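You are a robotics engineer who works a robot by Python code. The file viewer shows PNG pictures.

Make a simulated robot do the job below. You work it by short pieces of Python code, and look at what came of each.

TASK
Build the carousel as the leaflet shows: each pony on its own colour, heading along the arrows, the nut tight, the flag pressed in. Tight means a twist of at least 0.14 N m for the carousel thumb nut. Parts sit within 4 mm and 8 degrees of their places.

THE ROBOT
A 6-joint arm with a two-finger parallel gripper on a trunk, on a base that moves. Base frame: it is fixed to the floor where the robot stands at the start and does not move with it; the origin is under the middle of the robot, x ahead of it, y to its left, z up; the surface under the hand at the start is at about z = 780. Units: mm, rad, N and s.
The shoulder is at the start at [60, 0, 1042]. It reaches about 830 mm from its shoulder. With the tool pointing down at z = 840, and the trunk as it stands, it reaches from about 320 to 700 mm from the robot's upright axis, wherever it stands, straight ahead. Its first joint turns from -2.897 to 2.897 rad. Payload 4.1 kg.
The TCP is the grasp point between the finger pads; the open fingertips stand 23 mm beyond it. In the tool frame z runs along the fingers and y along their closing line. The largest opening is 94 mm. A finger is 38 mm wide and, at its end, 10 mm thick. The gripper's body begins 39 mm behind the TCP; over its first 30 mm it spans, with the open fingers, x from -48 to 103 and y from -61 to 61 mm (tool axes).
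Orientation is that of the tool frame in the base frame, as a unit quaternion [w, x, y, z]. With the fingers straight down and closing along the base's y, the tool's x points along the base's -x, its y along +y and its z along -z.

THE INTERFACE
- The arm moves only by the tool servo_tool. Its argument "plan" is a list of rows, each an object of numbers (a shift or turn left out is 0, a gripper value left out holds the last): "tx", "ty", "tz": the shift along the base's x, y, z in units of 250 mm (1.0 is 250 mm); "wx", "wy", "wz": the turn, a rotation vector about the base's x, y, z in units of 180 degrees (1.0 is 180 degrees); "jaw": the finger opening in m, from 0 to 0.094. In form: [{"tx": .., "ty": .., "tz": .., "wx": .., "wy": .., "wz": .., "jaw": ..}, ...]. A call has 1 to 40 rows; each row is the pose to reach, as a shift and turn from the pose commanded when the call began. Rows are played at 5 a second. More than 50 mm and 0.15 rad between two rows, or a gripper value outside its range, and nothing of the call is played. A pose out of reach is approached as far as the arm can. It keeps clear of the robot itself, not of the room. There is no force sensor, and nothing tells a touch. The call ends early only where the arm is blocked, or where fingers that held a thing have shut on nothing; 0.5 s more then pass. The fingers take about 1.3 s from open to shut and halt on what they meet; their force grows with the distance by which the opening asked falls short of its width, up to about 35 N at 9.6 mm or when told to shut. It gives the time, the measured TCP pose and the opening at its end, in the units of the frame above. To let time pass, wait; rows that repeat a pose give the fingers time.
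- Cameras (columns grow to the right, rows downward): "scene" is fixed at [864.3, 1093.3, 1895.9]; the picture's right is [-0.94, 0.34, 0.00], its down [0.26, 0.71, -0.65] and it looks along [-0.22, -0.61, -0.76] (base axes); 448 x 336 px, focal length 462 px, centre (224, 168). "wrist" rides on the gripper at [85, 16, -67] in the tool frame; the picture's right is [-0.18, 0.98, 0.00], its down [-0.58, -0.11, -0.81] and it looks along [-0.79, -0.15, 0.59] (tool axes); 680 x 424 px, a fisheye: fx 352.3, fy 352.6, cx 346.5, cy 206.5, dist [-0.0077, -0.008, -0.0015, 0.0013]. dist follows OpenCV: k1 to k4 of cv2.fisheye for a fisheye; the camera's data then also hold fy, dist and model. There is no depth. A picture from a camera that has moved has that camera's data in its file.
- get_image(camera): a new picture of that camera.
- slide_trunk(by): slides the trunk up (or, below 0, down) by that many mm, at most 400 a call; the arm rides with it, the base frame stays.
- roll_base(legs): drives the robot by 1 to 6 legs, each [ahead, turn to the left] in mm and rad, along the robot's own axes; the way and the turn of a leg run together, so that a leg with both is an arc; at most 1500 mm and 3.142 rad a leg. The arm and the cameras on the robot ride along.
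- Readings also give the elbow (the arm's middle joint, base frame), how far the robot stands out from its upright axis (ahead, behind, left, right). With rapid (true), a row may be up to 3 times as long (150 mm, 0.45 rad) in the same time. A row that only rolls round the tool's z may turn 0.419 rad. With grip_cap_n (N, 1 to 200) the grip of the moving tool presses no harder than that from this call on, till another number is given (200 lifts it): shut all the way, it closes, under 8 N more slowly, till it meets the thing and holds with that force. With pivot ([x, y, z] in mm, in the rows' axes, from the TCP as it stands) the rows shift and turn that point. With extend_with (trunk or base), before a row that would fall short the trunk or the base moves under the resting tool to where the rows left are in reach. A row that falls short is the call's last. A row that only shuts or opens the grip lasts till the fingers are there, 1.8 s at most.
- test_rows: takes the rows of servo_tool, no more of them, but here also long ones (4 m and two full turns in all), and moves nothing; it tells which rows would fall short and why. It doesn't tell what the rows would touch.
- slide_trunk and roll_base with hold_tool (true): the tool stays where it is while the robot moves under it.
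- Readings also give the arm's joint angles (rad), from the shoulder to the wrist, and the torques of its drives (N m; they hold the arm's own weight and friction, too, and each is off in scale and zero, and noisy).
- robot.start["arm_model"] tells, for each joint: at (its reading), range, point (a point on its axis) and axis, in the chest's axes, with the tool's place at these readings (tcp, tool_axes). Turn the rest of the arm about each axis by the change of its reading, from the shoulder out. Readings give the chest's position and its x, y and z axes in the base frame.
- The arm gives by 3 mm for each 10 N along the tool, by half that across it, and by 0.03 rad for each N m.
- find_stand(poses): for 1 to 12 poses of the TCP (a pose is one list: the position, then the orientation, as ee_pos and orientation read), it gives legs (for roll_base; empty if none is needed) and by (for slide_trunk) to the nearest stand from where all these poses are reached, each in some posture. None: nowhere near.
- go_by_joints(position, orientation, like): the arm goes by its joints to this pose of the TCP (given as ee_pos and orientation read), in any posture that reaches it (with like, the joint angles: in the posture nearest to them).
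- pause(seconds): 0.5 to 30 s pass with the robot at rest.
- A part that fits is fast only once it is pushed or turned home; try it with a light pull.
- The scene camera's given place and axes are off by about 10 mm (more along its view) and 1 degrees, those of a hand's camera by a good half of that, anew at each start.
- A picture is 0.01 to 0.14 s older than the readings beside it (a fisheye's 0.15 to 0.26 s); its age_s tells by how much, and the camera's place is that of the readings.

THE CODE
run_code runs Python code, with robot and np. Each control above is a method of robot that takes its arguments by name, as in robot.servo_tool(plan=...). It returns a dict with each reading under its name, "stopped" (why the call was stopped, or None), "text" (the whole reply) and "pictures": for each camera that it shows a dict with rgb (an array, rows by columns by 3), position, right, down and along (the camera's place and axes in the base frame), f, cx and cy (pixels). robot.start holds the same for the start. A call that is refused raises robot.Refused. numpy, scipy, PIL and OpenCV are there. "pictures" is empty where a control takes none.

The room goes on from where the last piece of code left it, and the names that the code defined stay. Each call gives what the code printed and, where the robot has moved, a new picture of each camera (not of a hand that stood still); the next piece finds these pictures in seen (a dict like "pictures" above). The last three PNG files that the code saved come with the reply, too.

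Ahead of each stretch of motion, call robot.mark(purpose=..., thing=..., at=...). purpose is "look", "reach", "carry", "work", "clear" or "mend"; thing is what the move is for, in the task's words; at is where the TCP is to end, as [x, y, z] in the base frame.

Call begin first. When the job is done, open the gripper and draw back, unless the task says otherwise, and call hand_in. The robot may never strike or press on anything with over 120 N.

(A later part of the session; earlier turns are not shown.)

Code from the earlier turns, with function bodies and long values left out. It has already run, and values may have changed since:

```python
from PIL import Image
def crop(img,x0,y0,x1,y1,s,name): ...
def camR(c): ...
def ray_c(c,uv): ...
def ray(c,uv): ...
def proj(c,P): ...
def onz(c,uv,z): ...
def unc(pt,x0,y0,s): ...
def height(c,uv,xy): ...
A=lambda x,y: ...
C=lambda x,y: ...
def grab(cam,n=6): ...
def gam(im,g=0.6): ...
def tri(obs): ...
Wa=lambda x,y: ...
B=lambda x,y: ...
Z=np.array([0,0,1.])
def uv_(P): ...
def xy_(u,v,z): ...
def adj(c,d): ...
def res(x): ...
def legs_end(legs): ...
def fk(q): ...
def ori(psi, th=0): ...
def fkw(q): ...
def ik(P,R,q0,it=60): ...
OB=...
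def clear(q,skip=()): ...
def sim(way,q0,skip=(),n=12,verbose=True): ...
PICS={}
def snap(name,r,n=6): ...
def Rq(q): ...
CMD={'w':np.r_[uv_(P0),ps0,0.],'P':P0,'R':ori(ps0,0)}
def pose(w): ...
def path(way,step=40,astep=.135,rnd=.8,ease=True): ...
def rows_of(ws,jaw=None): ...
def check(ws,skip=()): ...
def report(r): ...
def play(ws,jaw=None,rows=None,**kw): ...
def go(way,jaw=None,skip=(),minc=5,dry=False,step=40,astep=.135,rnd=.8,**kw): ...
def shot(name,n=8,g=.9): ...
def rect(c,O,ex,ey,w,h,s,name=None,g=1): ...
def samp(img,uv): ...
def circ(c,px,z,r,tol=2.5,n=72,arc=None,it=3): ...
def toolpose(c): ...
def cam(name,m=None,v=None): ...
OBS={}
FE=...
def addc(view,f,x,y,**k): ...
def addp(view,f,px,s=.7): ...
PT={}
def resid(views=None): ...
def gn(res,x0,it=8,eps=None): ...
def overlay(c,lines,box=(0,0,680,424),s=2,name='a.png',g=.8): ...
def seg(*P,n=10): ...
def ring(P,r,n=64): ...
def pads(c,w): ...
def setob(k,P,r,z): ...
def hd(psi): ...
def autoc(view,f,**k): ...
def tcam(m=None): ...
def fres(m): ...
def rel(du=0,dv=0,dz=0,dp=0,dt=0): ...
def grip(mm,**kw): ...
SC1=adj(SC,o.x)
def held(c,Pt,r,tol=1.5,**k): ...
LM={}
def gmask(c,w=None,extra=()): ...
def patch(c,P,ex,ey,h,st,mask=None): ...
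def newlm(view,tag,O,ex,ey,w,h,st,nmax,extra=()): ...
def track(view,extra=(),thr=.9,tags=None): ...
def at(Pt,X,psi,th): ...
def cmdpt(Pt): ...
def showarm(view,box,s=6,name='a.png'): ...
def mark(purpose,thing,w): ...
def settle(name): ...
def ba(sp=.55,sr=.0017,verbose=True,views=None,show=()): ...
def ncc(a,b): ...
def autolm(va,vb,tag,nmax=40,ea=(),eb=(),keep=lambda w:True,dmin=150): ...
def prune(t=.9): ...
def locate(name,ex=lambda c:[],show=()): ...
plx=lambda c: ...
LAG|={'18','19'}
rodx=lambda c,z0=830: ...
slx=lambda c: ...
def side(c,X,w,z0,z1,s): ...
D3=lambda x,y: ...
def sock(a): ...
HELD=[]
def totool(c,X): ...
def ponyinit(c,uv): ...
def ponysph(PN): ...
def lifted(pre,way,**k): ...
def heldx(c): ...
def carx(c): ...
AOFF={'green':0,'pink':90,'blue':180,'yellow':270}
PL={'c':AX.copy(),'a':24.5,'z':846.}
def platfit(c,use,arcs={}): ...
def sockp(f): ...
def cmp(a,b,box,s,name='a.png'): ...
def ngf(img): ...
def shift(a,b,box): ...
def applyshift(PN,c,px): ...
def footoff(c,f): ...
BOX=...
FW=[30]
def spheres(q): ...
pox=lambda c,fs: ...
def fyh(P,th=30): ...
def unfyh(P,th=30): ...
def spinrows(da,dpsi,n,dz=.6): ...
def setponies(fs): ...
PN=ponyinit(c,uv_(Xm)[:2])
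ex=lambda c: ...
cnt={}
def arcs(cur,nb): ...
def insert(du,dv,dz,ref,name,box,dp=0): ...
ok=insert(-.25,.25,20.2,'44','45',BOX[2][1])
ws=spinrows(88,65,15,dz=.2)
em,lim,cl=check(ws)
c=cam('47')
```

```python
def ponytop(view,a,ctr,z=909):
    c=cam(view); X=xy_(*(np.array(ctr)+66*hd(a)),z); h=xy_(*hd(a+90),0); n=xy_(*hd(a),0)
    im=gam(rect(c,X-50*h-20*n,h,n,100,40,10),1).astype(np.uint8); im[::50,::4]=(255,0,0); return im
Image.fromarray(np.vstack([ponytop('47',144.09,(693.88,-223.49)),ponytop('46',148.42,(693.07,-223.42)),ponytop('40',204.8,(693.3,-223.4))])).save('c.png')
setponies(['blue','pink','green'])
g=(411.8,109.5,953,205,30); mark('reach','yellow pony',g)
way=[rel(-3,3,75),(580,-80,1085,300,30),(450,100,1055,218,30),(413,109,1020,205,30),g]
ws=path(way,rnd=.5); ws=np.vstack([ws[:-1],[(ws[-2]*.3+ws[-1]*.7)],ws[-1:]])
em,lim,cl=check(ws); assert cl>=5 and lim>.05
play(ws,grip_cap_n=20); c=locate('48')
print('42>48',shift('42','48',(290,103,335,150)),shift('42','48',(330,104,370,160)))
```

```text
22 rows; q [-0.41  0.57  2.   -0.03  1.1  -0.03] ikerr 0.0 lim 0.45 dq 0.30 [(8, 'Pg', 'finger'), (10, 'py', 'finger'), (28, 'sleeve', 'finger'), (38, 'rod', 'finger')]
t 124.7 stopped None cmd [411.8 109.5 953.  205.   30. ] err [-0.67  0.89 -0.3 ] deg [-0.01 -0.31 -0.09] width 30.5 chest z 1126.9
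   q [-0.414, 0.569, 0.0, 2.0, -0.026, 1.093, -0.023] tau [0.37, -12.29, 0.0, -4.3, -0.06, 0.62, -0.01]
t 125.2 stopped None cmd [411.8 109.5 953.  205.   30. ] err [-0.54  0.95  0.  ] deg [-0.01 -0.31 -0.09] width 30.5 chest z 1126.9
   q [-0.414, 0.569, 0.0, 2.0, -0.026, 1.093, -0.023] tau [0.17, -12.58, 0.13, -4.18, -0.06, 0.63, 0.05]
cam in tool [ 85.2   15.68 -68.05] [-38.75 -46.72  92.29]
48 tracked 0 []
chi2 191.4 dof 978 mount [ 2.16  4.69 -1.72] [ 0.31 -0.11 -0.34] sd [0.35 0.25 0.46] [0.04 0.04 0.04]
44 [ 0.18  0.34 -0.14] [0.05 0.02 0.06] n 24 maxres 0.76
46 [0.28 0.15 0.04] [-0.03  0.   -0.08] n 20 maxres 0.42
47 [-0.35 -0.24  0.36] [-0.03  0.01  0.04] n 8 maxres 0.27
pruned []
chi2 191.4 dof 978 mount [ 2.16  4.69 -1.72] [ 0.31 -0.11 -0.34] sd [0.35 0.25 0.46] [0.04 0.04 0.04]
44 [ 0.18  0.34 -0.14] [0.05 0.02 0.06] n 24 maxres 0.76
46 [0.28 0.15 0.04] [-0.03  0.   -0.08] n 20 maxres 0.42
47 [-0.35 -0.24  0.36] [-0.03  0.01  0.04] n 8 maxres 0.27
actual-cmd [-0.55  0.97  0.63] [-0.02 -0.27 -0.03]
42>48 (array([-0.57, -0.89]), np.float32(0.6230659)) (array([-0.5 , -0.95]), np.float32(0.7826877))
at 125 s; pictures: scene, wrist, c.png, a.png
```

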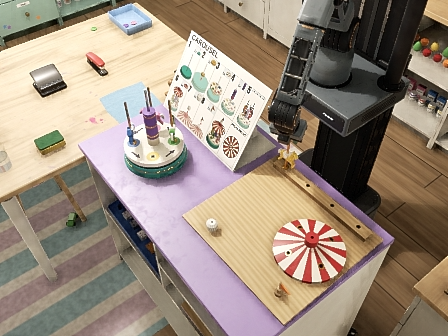

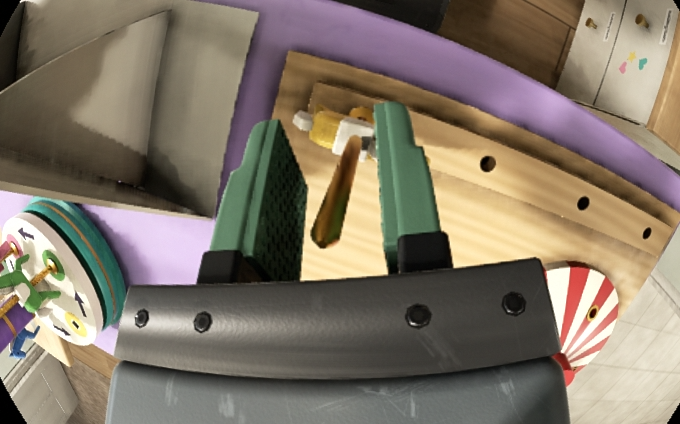

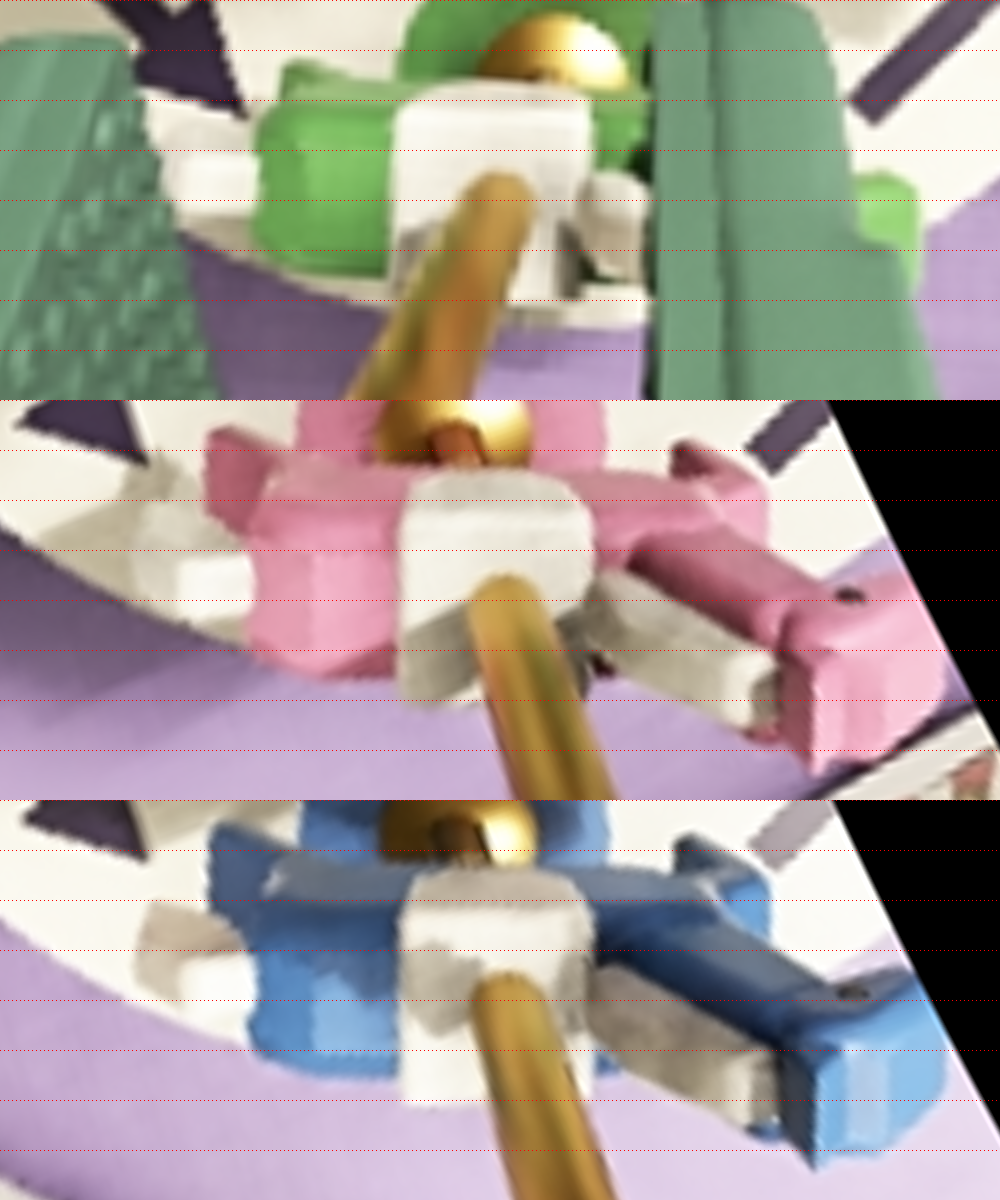

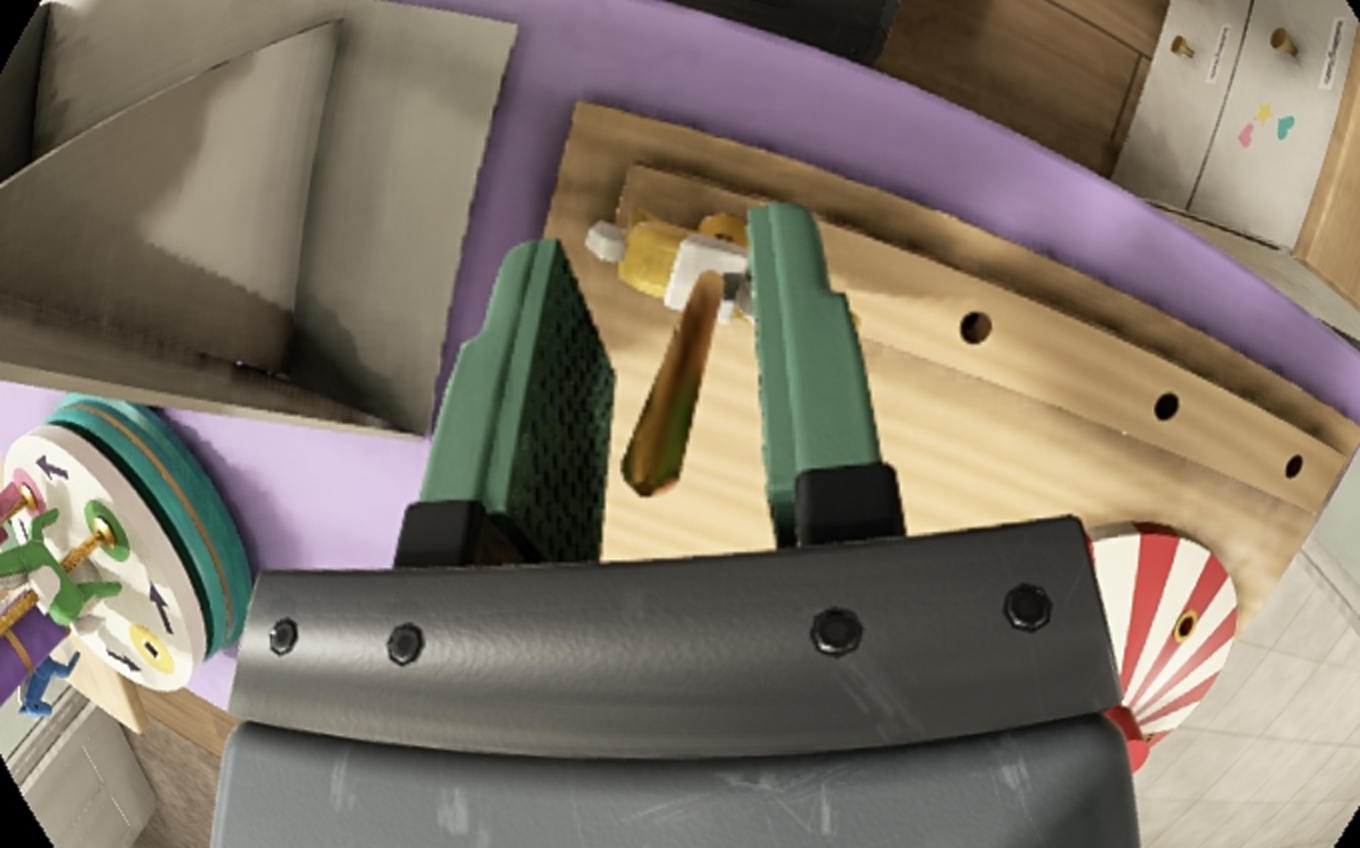

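```python
addc('48','rkp',976,327,tol=1.5); addc('48','rkb',1294,466,tol=1.5); addc('48','rh1',1186,625,tol=2)
PN=ponyinit(c,(410.9,109.8)); PN['foot']=unfyh([-.2,-.5,-148])
grip(0); shot('49'); FW[0]=8
HELD[:]=ponysph(PN); OB.pop('py'); CUR='yellow'
tgt=at(PN['foot'],sockp('yellow')+20*Z,205+PL['a']-90,30)+[.4,.2,0,0,0]; print(tgt)
mark('carry','yellow pony',[*tgt[:2],994])
ws=lifted([rel(0,0,4),rel(0,0,12),rel(0,0,24)],[rel(3,0,45),(560,90,1030,222,30),(700,-50,1040,254,30),tgt+[-2,10,20,0,0],tgt+[0,0,7,0,0]],rnd=.5); ws=np.vstack([ws,[tgt+[0,0,2.5,0,0],tgt]])
em,lim,cl=check(ws); assert cl>=1 and lim>.05 and em<1; print(robot.test_rows(plan=rows_of(ws))['text'])
play(ws)
ex=lambda c:heldx(c)+carx(c)+pox(c,['blue','pink','green'])
c=locate('50',ex)
for n,b in BOX: print(n,shift('44','50',b),shift('38','50',b))
cmp('44','50',(305,100,440,190),8,'b.png')
```

```text
48 rkp [-0.34  0.24] r 6.43 frac 1.00
48 rkb [-0.21  0.15] r 6.31 frac 1.00
48 rh1 [-0.47 -0.64] r 8.48 frac 0.56
t 127.8 stopped None cmd [411.8 109.5 953.  205.   30. ] err [-0.9   0.55 -0.6 ] deg [-0.01 -0.31 -0.09] width 7.2 chest z 1126.9
   q [-0.415, 0.569, 0.0, 1.998, -0.026, 1.094, -0.021] tau [-0.45, -12.09, 0.29, -4.52, -0.03, 0.56, 0.06]
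cam in tool [ 85.8   16.94 -67.36] [-38.76 -46.74  92.21]
[ 732.46 -169.93 1014.15  259.09   30.  ]
19 rows; q [ 0.09  1.22  0.56 -0.53  1.43 -1.4 ] ikerr 0.0 lim 0.52 dq 0.16 [(4, 'plat', 'held'), (6, 'table', 'held'), (28, 'sleeve', 'finger'), (31, 'base', 'held')]
every row is in reach
t 131.9 stopped None cmd [ 732.46 -169.93 1014.15  259.09   30.  ] err [-1.97  0.05 -0.05] deg [-0.03 -0.19 -0.23] width 7.1 chest z 1126.9
   q [0.094, 1.204, 0.0, 0.585, -0.529, 1.421, -1.391] tau [-0.39, -20.81, 0.38, -7.01, -0.78, 0.05, 0.01]
t 132.4 stopped None cmd [ 732.46 -169.93 1014.15  259.09   30.  ] err [-1.65  0.36 -0.15] deg [ 0.01 -0.26 -0.12] width 7.1 chest z 1126.9
   q [0.093, 1.204, 0.0, 0.585, -0.529, 1.419, -1.389] tau [0.11, -20.02, 0.12, -7.3, -0.71, 0.1, 0.03]
cam in tool [ 84.06  15.11 -65.9 ] [-38.86 -46.58  92.33]
50 tracked 23 ['M4', 'M5', 'M6', 'M7', 'F0', 'F1', 'F4', 'F6', 'F7', 'G2', 'G4', 'A3', 'A4', 'A8', 'A9', 'A12', 'A15', 'A17', 'A18', 'A19', 'A22', 'A24', 'B15']
chi2 202.8 dof 1028 mount [ 2.2   4.68 -1.78] [ 0.31 -0.1  -0.34] sd [0.34 0.24 0.45] [0.04 0.04 0.04]
47 [-0.33 -0.23  0.33] [-0.02  0.01  0.04] n 8 maxres 0.27
48 [-0.55  0.    0.08] [0.01 0.04 0.04] n 3 maxres 0.09
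50 [-0.41 -0.05  0.54] [-0.02  0.06 -0.05] n 23 maxres 0.40
pruned []
chi2 202.8 dof 1028 mount [ 2.2   4.68 -1.78] [ 0.31 -0.1  -0.34] sd [0.34 0.24 0.45] [0.04 0.04 0.04]
47 [-0.33 -0.23  0.33] [-0.02  0.01  0.04] n 8 maxres 0.27
48 [-0.55  0.    0.08] [0.01 0.04 0.04] n 3 maxres 0.09
50 [-0.41 -0.05  0.54] [-0.02  0.06 -0.05] n 23 maxres 0.40
actual-cmd [-1.86  0.22 -0.21] [-0.02 -0.11 -0.13]
rear leg (array([-1.32, -1.19]), np.float32(0.61970246)) (array([-0.41, -0.42]), np.float32(0.61091506))
front leg (array([-0.55, -0.74]), np.float32(0.729132)) (array([-0.77, -1.32]), np.float32(0.6390694))
head (array([0.17, 0.01]), np.float32(0.8418001)) (array([-0.17, -0.65]), np.float32(0.6594056))
saddle (array([-0.27, -0.25]), np.float32(0.90849346)) (array([-0.14, -0.78]), np.float32(0.90727246))
at 132 s; pictures: scene, wrist, a.png, b.png
```

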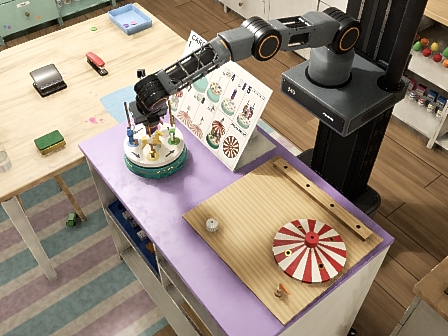

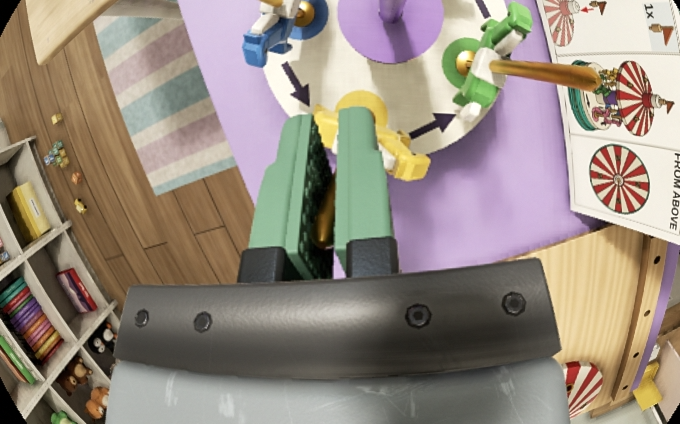

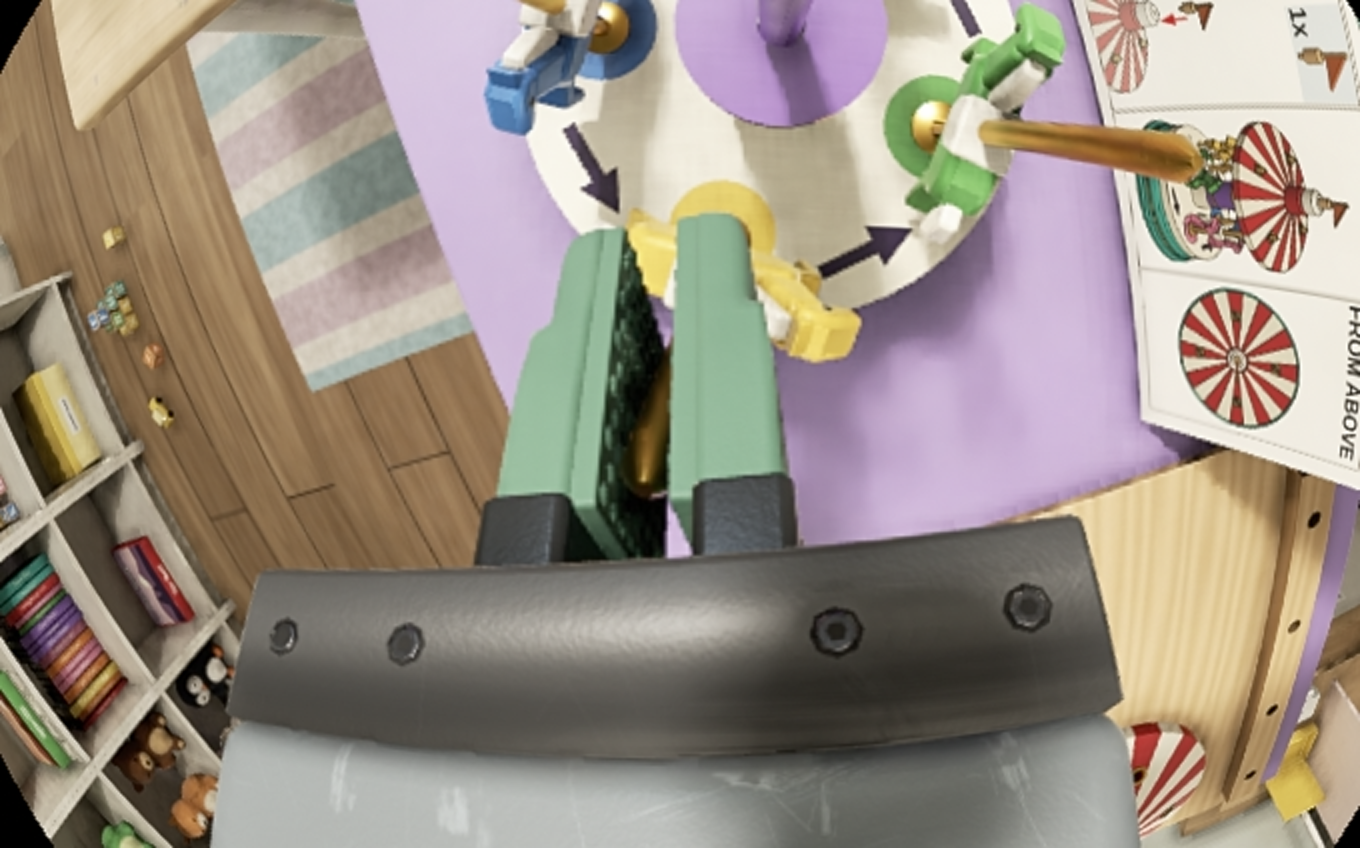

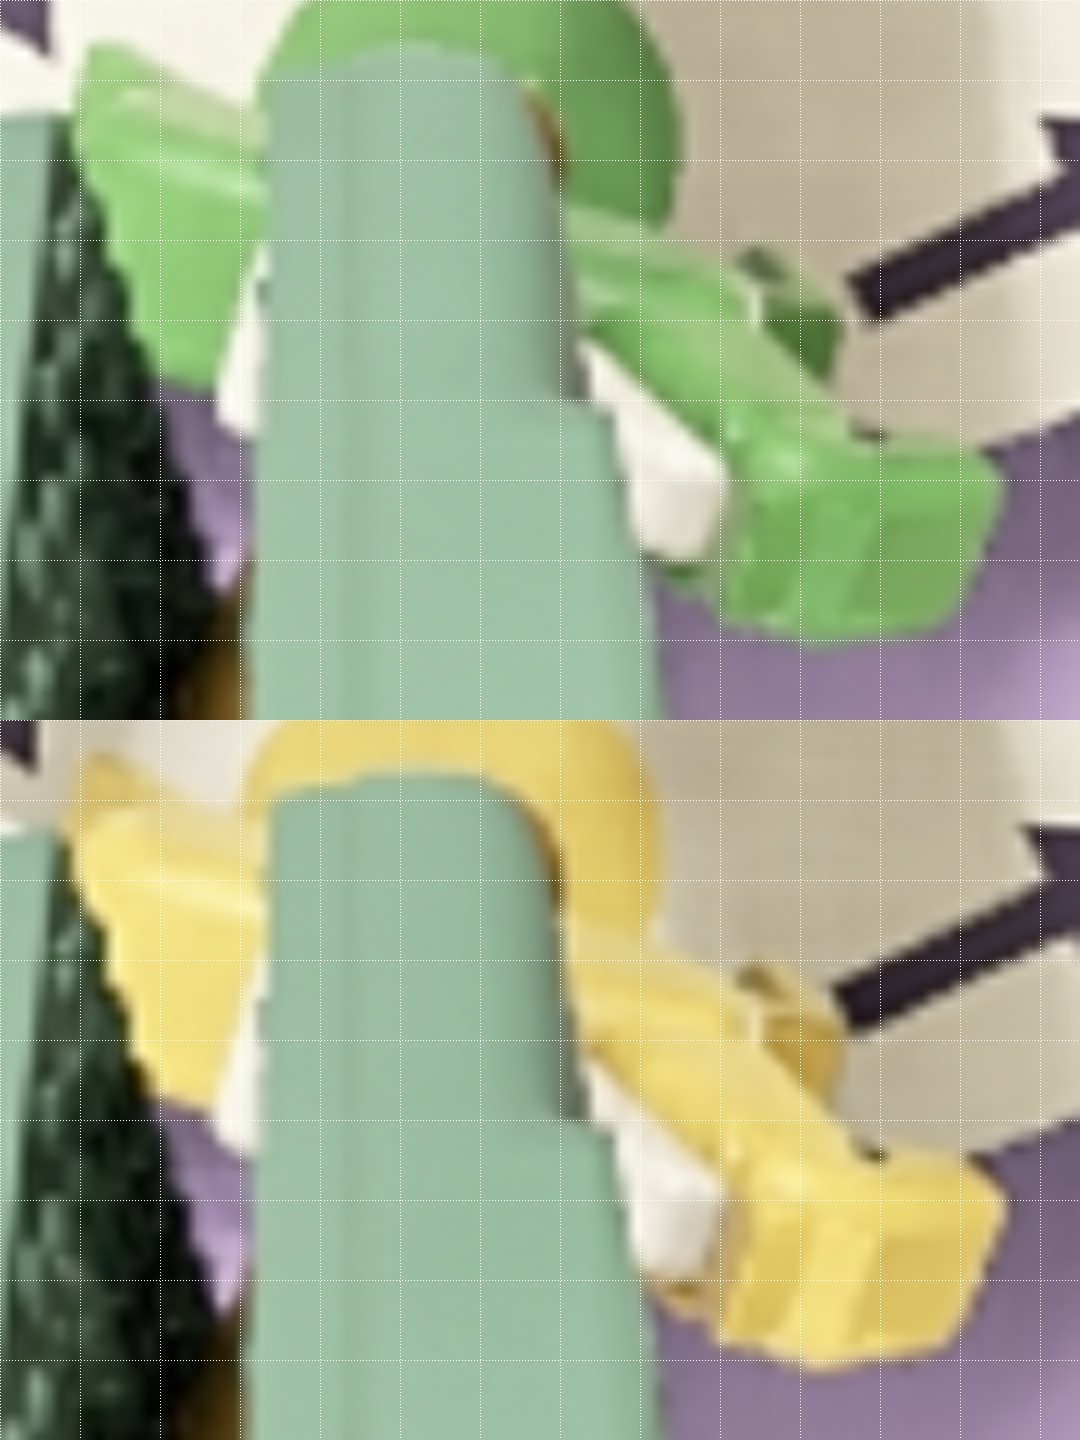

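```python
PN['foot']=unfyh([-.05,-.75,-146.8])
def pf(): a=arcs('yellow','green'); a['blue']=(75,165); platfit(c,['blue','yellow','green'],a)
pf(); e,h=footoff(c,'yellow'); k=.85
play([rel(e[0]*k*.7,e[1]*k*.7,-1.5,h*.6),rel(e[0]*k,e[1]*k,-4.5,h)])
c=locate('51',ex); pf(); e,h=footoff(c,'yellow')
```

```text
blue [ 747.28 -261.95  846.15] r 20.58 frac 1.00
   yellow [ 732.54 -170.21  846.15] r 20.77 frac 1.00
   green [ 640.58 -185.02  846.15] r 20.65 frac 1.00
platform [ 693.89 -223.59  144.13  845.84   20.81] sd [0.05 0.05 0.05 0.48 0.06] rms 0.11017147664021967
to go [  0.93  -0.25 -21.31] turn 0.14
t 133.3 stopped None cmd [ 733.25 -170.15 1009.65  259.23   30.  ] err [-0.83 -1.48 -0.45] deg [-0.03 -0.19 -0.37] width 7.1 chest z 1126.9
   q [0.094, 1.223, 0.0, 0.56, -0.529, 1.424, -1.393] tau [0.01, -20.88, 0.07, -7.04, -0.73, 0.08, 0.05]
t 133.8 stopped None cmd [ 733.25 -170.15 1009.65  259.23   30.  ] err [-0.74 -1.52 -0.65] deg [ 0.01 -0.26 -0.27] width 7.1 chest z 1126.9
   q [0.094, 1.223, 0.0, 0.562, -0.529, 1.422, -1.393] tau [0.09, -20.45, 0.37, -7.22, -0.69, 0.11, 0.01]
cam in tool [ 84.83  16.55 -66.86] [-38.93 -46.73  92.48]
51 tracked 23 ['M5', 'M6', 'M7', 'F0', 'F1', 'F4', 'F6', 'F7', 'G2', 'G4', 'A3', 'A4', 'A8', 'A9', 'A12', 'A15', 'A17', 'A18', 'A19', 'A21', 'A22', 'A24', 'B15']
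chi2 208.8 dof 1074 mount [ 2.11  4.7  -1.73] [ 0.32 -0.1  -0.34] sd [0.34 0.23 0.45] [0.04 0.04 0.04]
48 [-0.55  0.    0.08] [0.01 0.04 0.04] n 3 maxres 0.09
50 [-0.41 -0.14  0.5 ] [-0.01  0.05 -0.05] n 23 maxres 0.40
51 [-0.04  0.57  0.29] [-0.04  0.07  0.01] n 23 maxres 0.18
pruned []
chi2 208.8 dof 1074 mount [ 2.11  4.7  -1.73] [ 0.32 -0.1  -0.34] sd [0.34 0.23 0.45] [0.04 0.04 0.04]
48 [-0.55  0.    0.08] [0.01 0.04 0.04] n 3 maxres 0.09
50 [-0.41 -0.14  0.5 ] [-0.01  0.05 -0.05] n 23 maxres 0.40
51 [-0.04  0.57  0.29] [-0.04  0.07  0.01] n 23 maxres 0.18
actual-cmd [-1.24 -0.96 -0.33] [ 0.02 -0.13 -0.3 ]
   blue [ 747.27 -262.69  845.84] r 21.10 frac 1.00
   yellow [ 732.4  -170.5   845.84] r 20.69 frac 1.00
   green [ 640.21 -185.05  845.84] r 20.82 frac 1.00
platform [ 693.68 -223.74  144.06  845.9    20.85] sd [0.05 0.05 0.05 0.47 0.06] rms 0.12338739664711887
to go [ -0.68   0.86 -16.63] turn 0.11
at 134 s; pictures: scene, wrist, a.png
```

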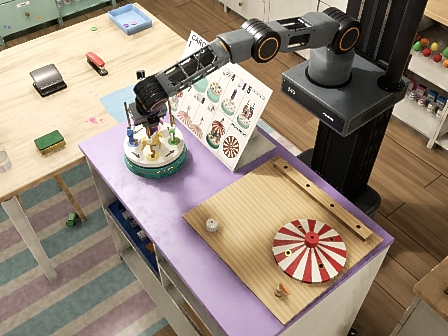

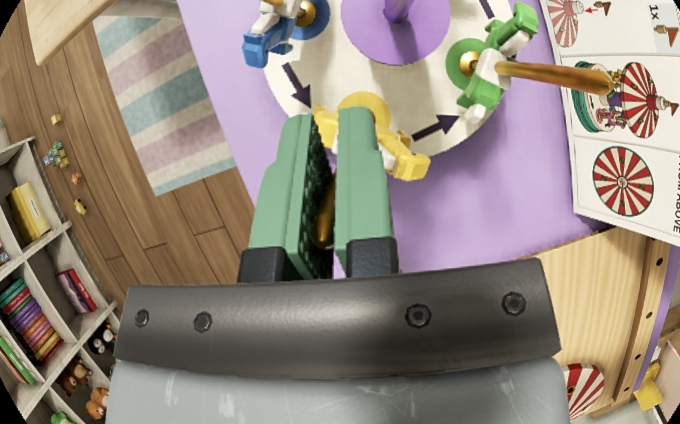

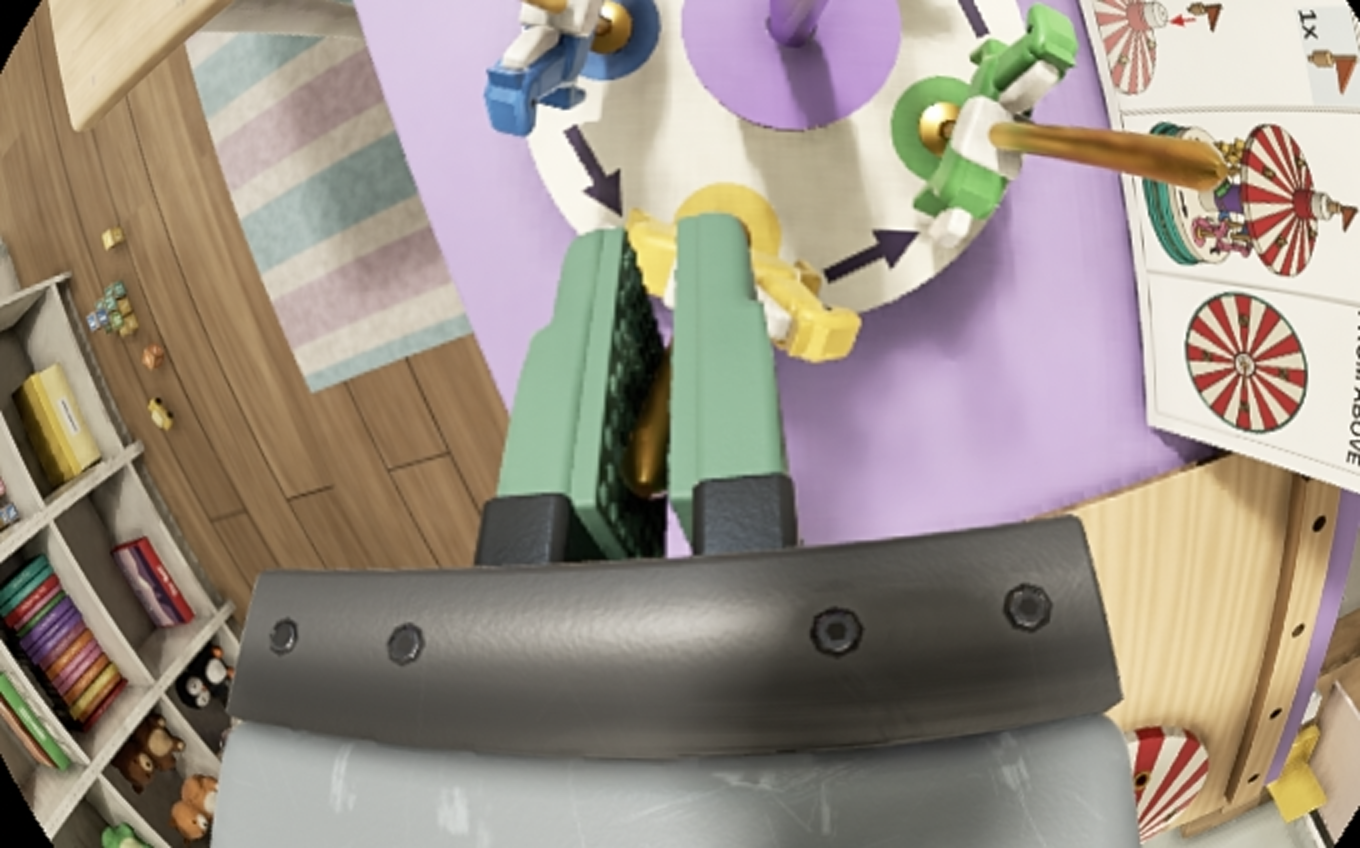

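```python
ok=insert(-.3,.35,16.5,'51','52',BOX[2][1]); print(ok)
c=locate('53',ex); pf(); e,h=footoff(c,'yellow'); print(shift('51','53',BOX[2][1]))
```

```text
t 134.8 stopped None cmd [ 732.95 -169.8  1001.65  259.23   30.  ] err [-0.59  0.1   1.15] deg [ 0.01 -0.26 -0.27] width 7.1 chest z 1126.9
   q [0.094, 1.225, 0.0, 0.579, -0.529, 1.407, -1.382] tau [-0.15, -19.8, 0.28, -6.8, -0.83, 0.07, 0.0]
cam in tool [ 84.81  15.92 -65.82] [-38.8  -46.75  92.41]
shift [-0.04  0.04] 0.9837201
dtau 0.6499999999999986
t 135.7 stopped None cmd [ 732.95 -169.8   993.15  259.23   30.  ] err [-0.74  0.57 -0.15] deg [ 0.01 -0.26 -0.27] width 7.1 chest z 1126.9
   q [0.093, 1.237, 0.0, 0.583, -0.531, 1.393, -1.374] tau [0.23, -20.41, 0.02, -7.13, -0.72, 0.14, 0.05]
True
t 136.2 stopped None cmd [ 732.95 -169.8   993.15  259.23   30.  ] err [-0.74  0.57 -0.15] deg [ 0.01 -0.26 -0.27] width 7.1 chest z 1126.9
   q [0.093, 1.237, 0.0, 0.581, -0.531, 1.393, -1.374] tau [0.14, -20.41, 0.28, -7.38, -0.72, 0.16, -0.03]
cam in tool [ 85.76  16.97 -66.78] [-38.87 -46.64  92.26]
53 tracked 20 ['M6', 'M7', 'F0', 'F1', 'F4', 'F6', 'F7', 'G2', 'G4', 'A3', 'A4', 'A8', 'A9', 'A14', 'A15', 'A17', 'A18', 'A19', 'A24', 'B15']
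chi2 215.1 dof 1114 mount [ 2.12  4.71 -1.77] [ 0.32 -0.1  -0.34] sd [0.33 0.23 0.44] [0.04 0.04 0.04]
50 [-0.43 -0.11  0.53] [-0.01  0.04 -0.04] n 23 maxres 0.37
51 [-0.05  0.6   0.31] [-0.04  0.07  0.01] n 23 maxres 0.18
53 [ 0.08 -0.16 -0.17] [-0.02  0.04 -0.1 ] n 20 maxres 0.35
pruned []
chi2 215.1 dof 1114 mount [ 2.12  4.71 -1.77] [ 0.32 -0.1  -0.34] sd [0.33 0.23 0.44] [0.04 0.04 0.04]
50 [-0.43 -0.11  0.53] [-0.01  0.04 -0.04] n 23 maxres 0.37
51 [-0.05  0.6   0.31] [-0.04  0.07  0.01] n 23 maxres 0.18
53 [ 0.08 -0.16 -0.17] [-0.02  0.04 -0.1 ] n 20 maxres 0.35
actual-cmd [-1.47  0.03 -0.1 ] [-0.01 -0.15 -0.29]
   blue [ 746.83 -261.57  845.9 ] r 20.28 frac 1.00
   yellow [ 732.29 -170.07  845.9 ] r 20.86 frac 1.00
   green [ 640.29 -184.9   845.9 ] r 20.70 frac 1.00
platform [ 693.6  -223.5   144.12  845.68   20.84] sd [0.05 0.05 0.05 0.45 0.06] rms 0.10580786775587786
to go [-0.32 -0.13 -0.57] turn 0.15
(array([-0.08, -0.03]), np.float32(0.9288643))
at 136 s; pictures: scene, wrist, a.png
```

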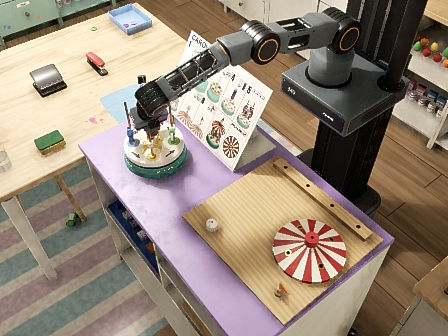

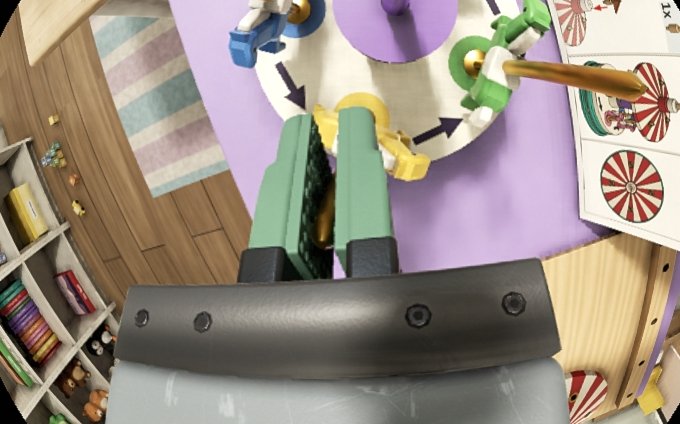

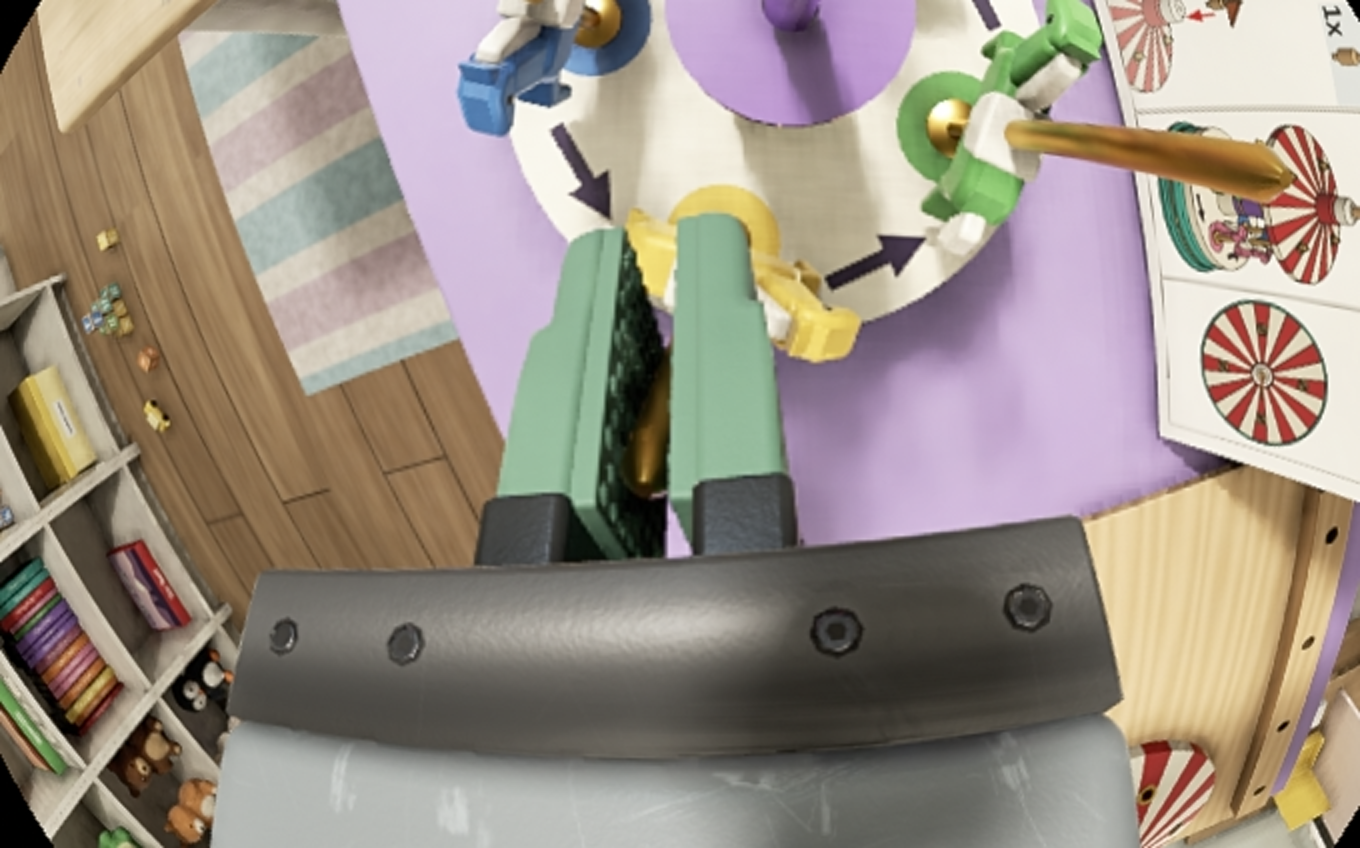

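```python
mark('clear','yellow pony',CMD['w']); grip(34); FW[0]=34; HELD[:]=[]
shot('54'); c=cam('54'); track('54',carx(c)+pox(c,list(AOFF)),thr=.92); ba(); c=cam('54'); platfit(c,['blue','yellow','green'],{'blue':(75,165),'yellow':(170,270),'green':arcs('yellow','green')['green']})
overlay(c,[l for f in ('yellow','green','blue') for l in [(seg(sockp(f),sockp(f)+175*Z),(255,0,0)),(ring(sockp(f)+2.5*Z,10.75),(0,255,0))]],(220,0,660,260),3,'b.png');
setponies(AOFF)
addc('3','rh3',278,204,tol=2) if FE.update(rh3=(815,9),rh4=(815,9)) is None else 0
addp('3','rh2',unc((617,885),20,0,6),.6); addp('27','rh2',Wa(718,537),.6); addp('28','rh4',Wa(405,485),.6); addp('2','rh4',Wa(1250,121),.6); addp('2','rh3',Wa(1259,212),.7); addp('2','rh1',Wa(1339,85),.7)
print({k:uv_(onz(cam(v),OBS[(v,k)][0],815)) for v,k in [('27','rh1'),('27','rh2'),('3','rh3'),('28','rh4')]},uv_(onz(cam('48'),OBS[('48','rh1')][0],815)))
for px in [(719,672),(908,744),(846,906),(650,825)]: print(uv_(onz(SC1,C(*px),815)))
```

```text
t 137.2 stopped None cmd [ 732.95 -169.8   993.15  259.23   30.  ] err [-0.8   0.7  -0.25] deg [-0.18 -0.27  0.17] width 34.3 chest z 1126.9
   q [0.093, 1.23, 0.0, 0.595, -0.532, 1.384, -1.377] tau [-0.05, -19.87, -0.04, -7.27, -0.66, 0.14, 0.03]
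cam in tool [ 84.96  15.11 -66.18] [-38.98 -46.69  92.32]
54 tracked 19 ['M6', 'M7', 'F0', 'F4', 'F7', 'G2', 'G4', 'A3', 'A4', 'A8', 'A9', 'A14', 'A15', 'A17', 'A18', 'A19', 'A21', 'A24', 'B15']
chi2 222.0 dof 1152 mount [ 2.15  4.68 -1.79] [ 0.32 -0.09 -0.34] sd [0.33 0.23 0.44] [0.04 0.04 0.04]
51 [0.   0.61 0.28] [-0.05  0.06  0.01] n 23 maxres 0.17
53 [ 0.14 -0.14 -0.21] [-0.03  0.03 -0.1 ] n 20 maxres 0.34
54 [-0.59 -0.18  0.34] [0.05 0.08 0.03] n 19 maxres 0.29
   blue [ 747.39 -262.38  845.68] r 20.97 frac 1.00
   yellow [ 732.39 -170.23  845.68] r 20.62 frac 0.71
   green [ 640.46 -184.93  845.68] r 20.73 frac 1.00
platform [ 693.84 -223.55  144.12  845.62   20.82] sd [0.05 0.05 0.05 0.51 0.07] rms 0.09468395047946444
3 rh3 [0.62 1.37] r 8.11 frac 0.71
{'rh1': array([508.73, 392.71, 815.  ]), 'rh2': array([594.6, 431.9, 815. ]), 'rh3': array([632.37, 346.38, 815.  ]), 'rh4': array([548.33, 306.35, 815.  ])} [508.46 392.41 815.  ]
[550.03 307.64 815.  ]
[511.31 392.68 815.  ]
[597.19 432.77 815.  ]
[635.05 346.94 815.  ]
at 137 s; pictures: scene, wrist, a.png, b.png
```

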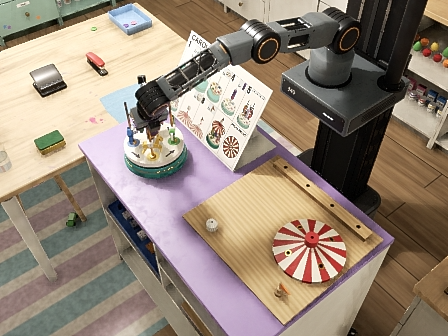

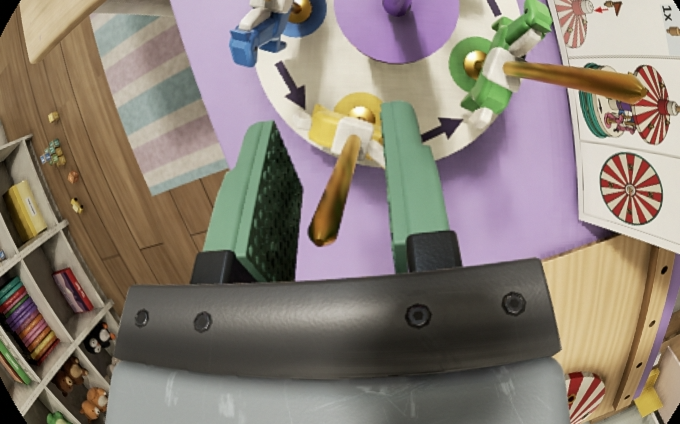

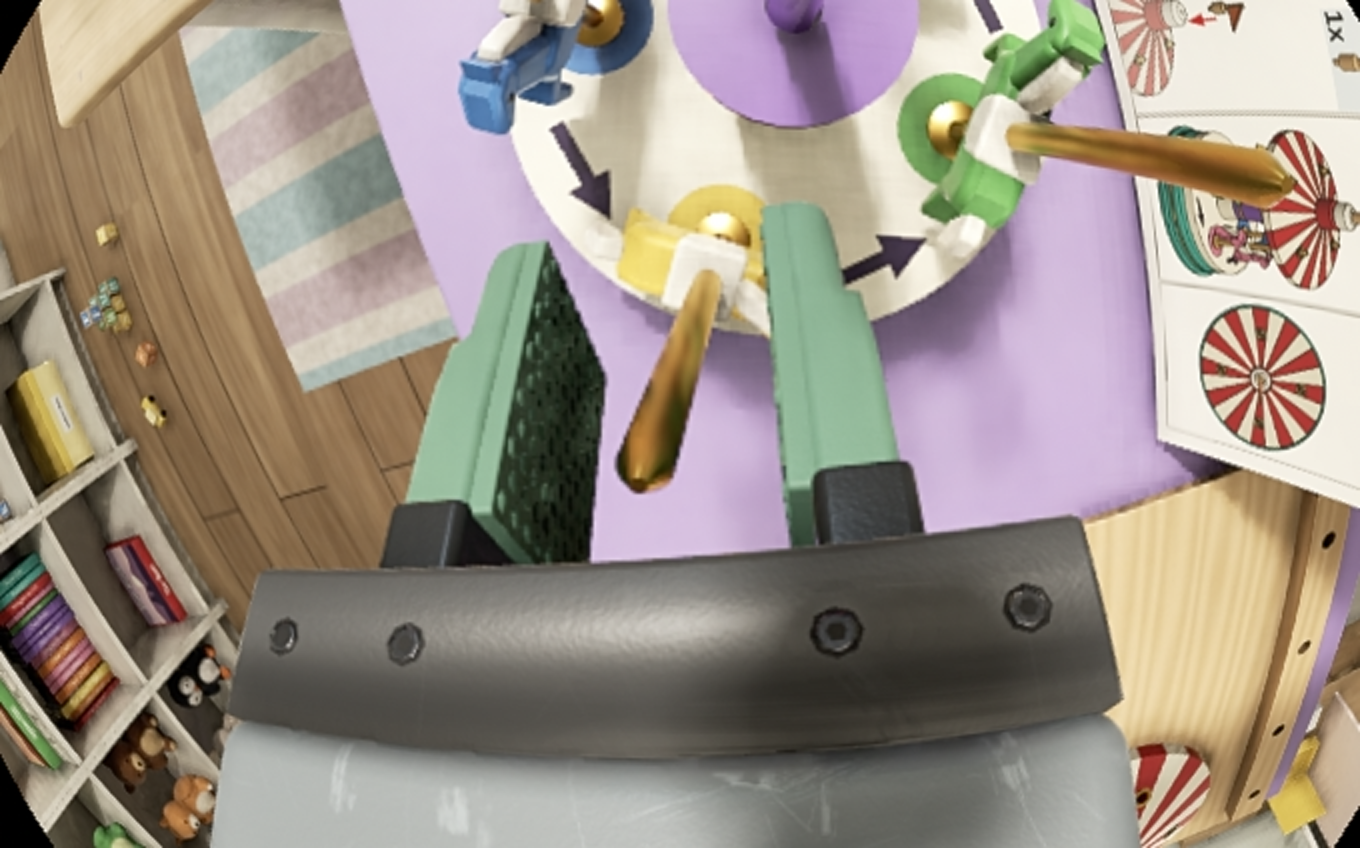

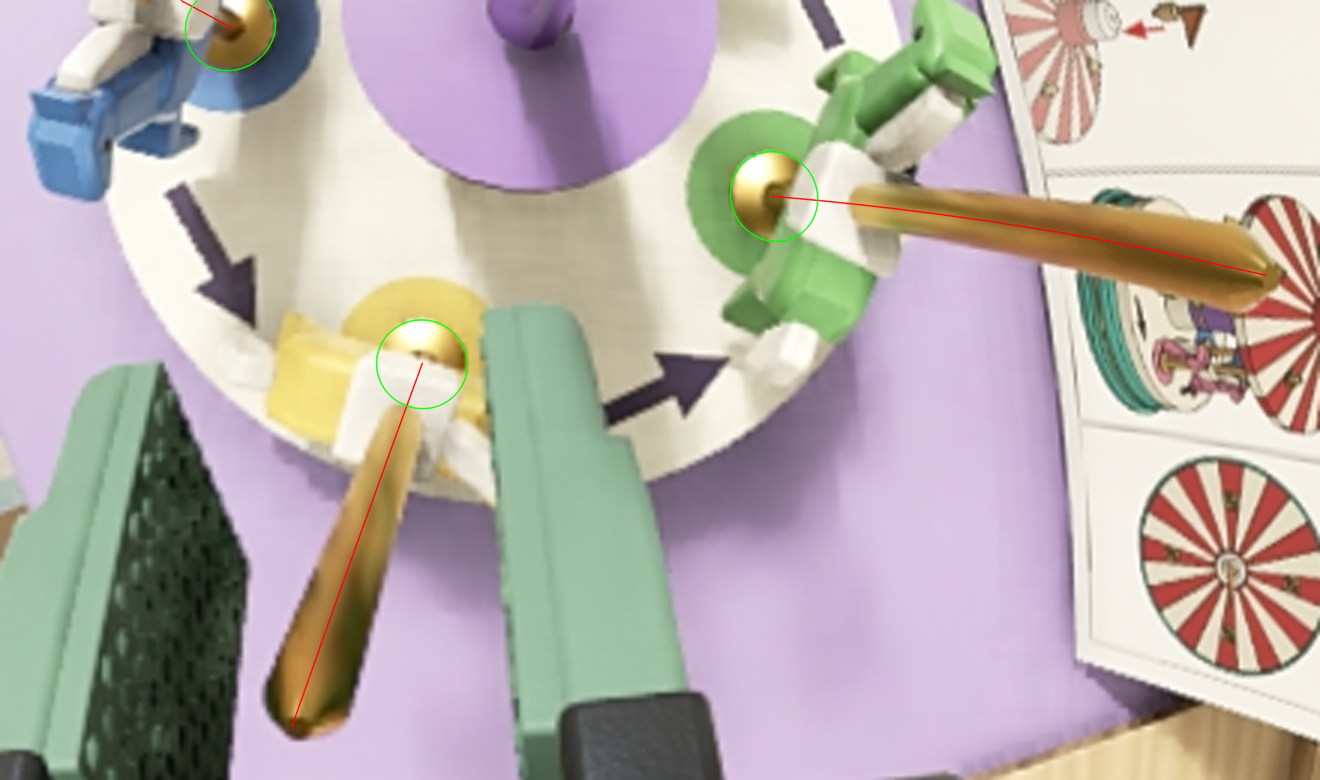

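```python
ba(show=['roofhub','rh1','rh2','rh3','rh4'])
rw=uv_(PT['roofhub'])[:2]
g=(rw[0]+.7,rw[1],905,305,40); mark('reach','roof',[*g[:2],866])
way=[rel(-6,3,72),(680,-20,1060,270,33),(585,330,960,302,40),g]
ws=path(way,rnd=.5); em,lim,cl=check(ws); assert cl>=5 and lim>.05 and em<1
rows=rows_of(ws,62); print(robot.test_rows(plan=rows)['text'])
for r_ in rows[:2]: r_['jaw']=.034
play(ws,rows=rows); FW[0]=62; shot('55'); LAG.add('55')
c=cam('55'); Pr=PT['roofhub']
overlay(c,[(ring([*Pr[:2],z],20),col) for z,col in [(Pr[2],(0,255,0)),(Pr[2]-25,(0,0,255))]],(280,90,440,230),8,'b.png');
overlay(cam('27'),[(ring([*Pr[:2],z],20),col) for z,col in [(Pr[2],(0,255,0)),(Pr[2]-25,(0,0,255))]],(270,160,400,290),8,'c.png');
```

```text
chi2 222.6 dof 1157 mount [ 2.15  4.68 -1.8 ] [ 0.32 -0.09 -0.34] sd [0.33 0.23 0.44] [0.04 0.04 0.04]
51 [0.   0.61 0.28] [-0.05  0.06  0.01] n 23 maxres 0.17
53 [ 0.14 -0.14 -0.21] [-0.03  0.03 -0.1 ] n 20 maxres 0.34
54 [-0.59 -0.18  0.34] [0.05 0.08 0.03] n 19 maxres 0.29
roofhub [572.05 369.63 857.53] [0.38 0.36 0.76]
rh1 [508.76 392.73 814.74] [0.43 0.43 0.97]
rh3 [632.5  345.22 816.29] [0.74 1.41 1.71]
rh2 [595.33 432.13 814.17] [0.73 0.81 1.32]
rh4 [548.42 306.28 814.77] [0.91 0.57 1.22]
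19 rows; q [-0.89  1.28  0.83 -0.7   1.32 -1.03] ikerr 0.0 lim 0.55 dq 0.18 [(9, 'Py', 'finger'), (16, 'roofhub', 'finger'), (21, 'sleeve', 'finger'), (30, 'rod', 'finger')]
every row is in reach
t 141.5 stopped None cmd [572.75 369.63 905.   305.    40.  ] err [ 0.32 -0.24  0.  ] deg [ 0.14 -0.14 -0.1 ] width 62.0 chest z 1126.9
   q [-0.892, 1.278, 0.0, 0.829, -0.696, 1.319, -1.026] tau [-0.47, -19.85, 0.33, -6.51, -0.61, 0.38, 0.08]
cam in tool [ 84.68  15.78 -67.15] [-38.82 -46.63  92.26]
at 141 s; pictures: scene, wrist, a.png, b.png, c.png
```

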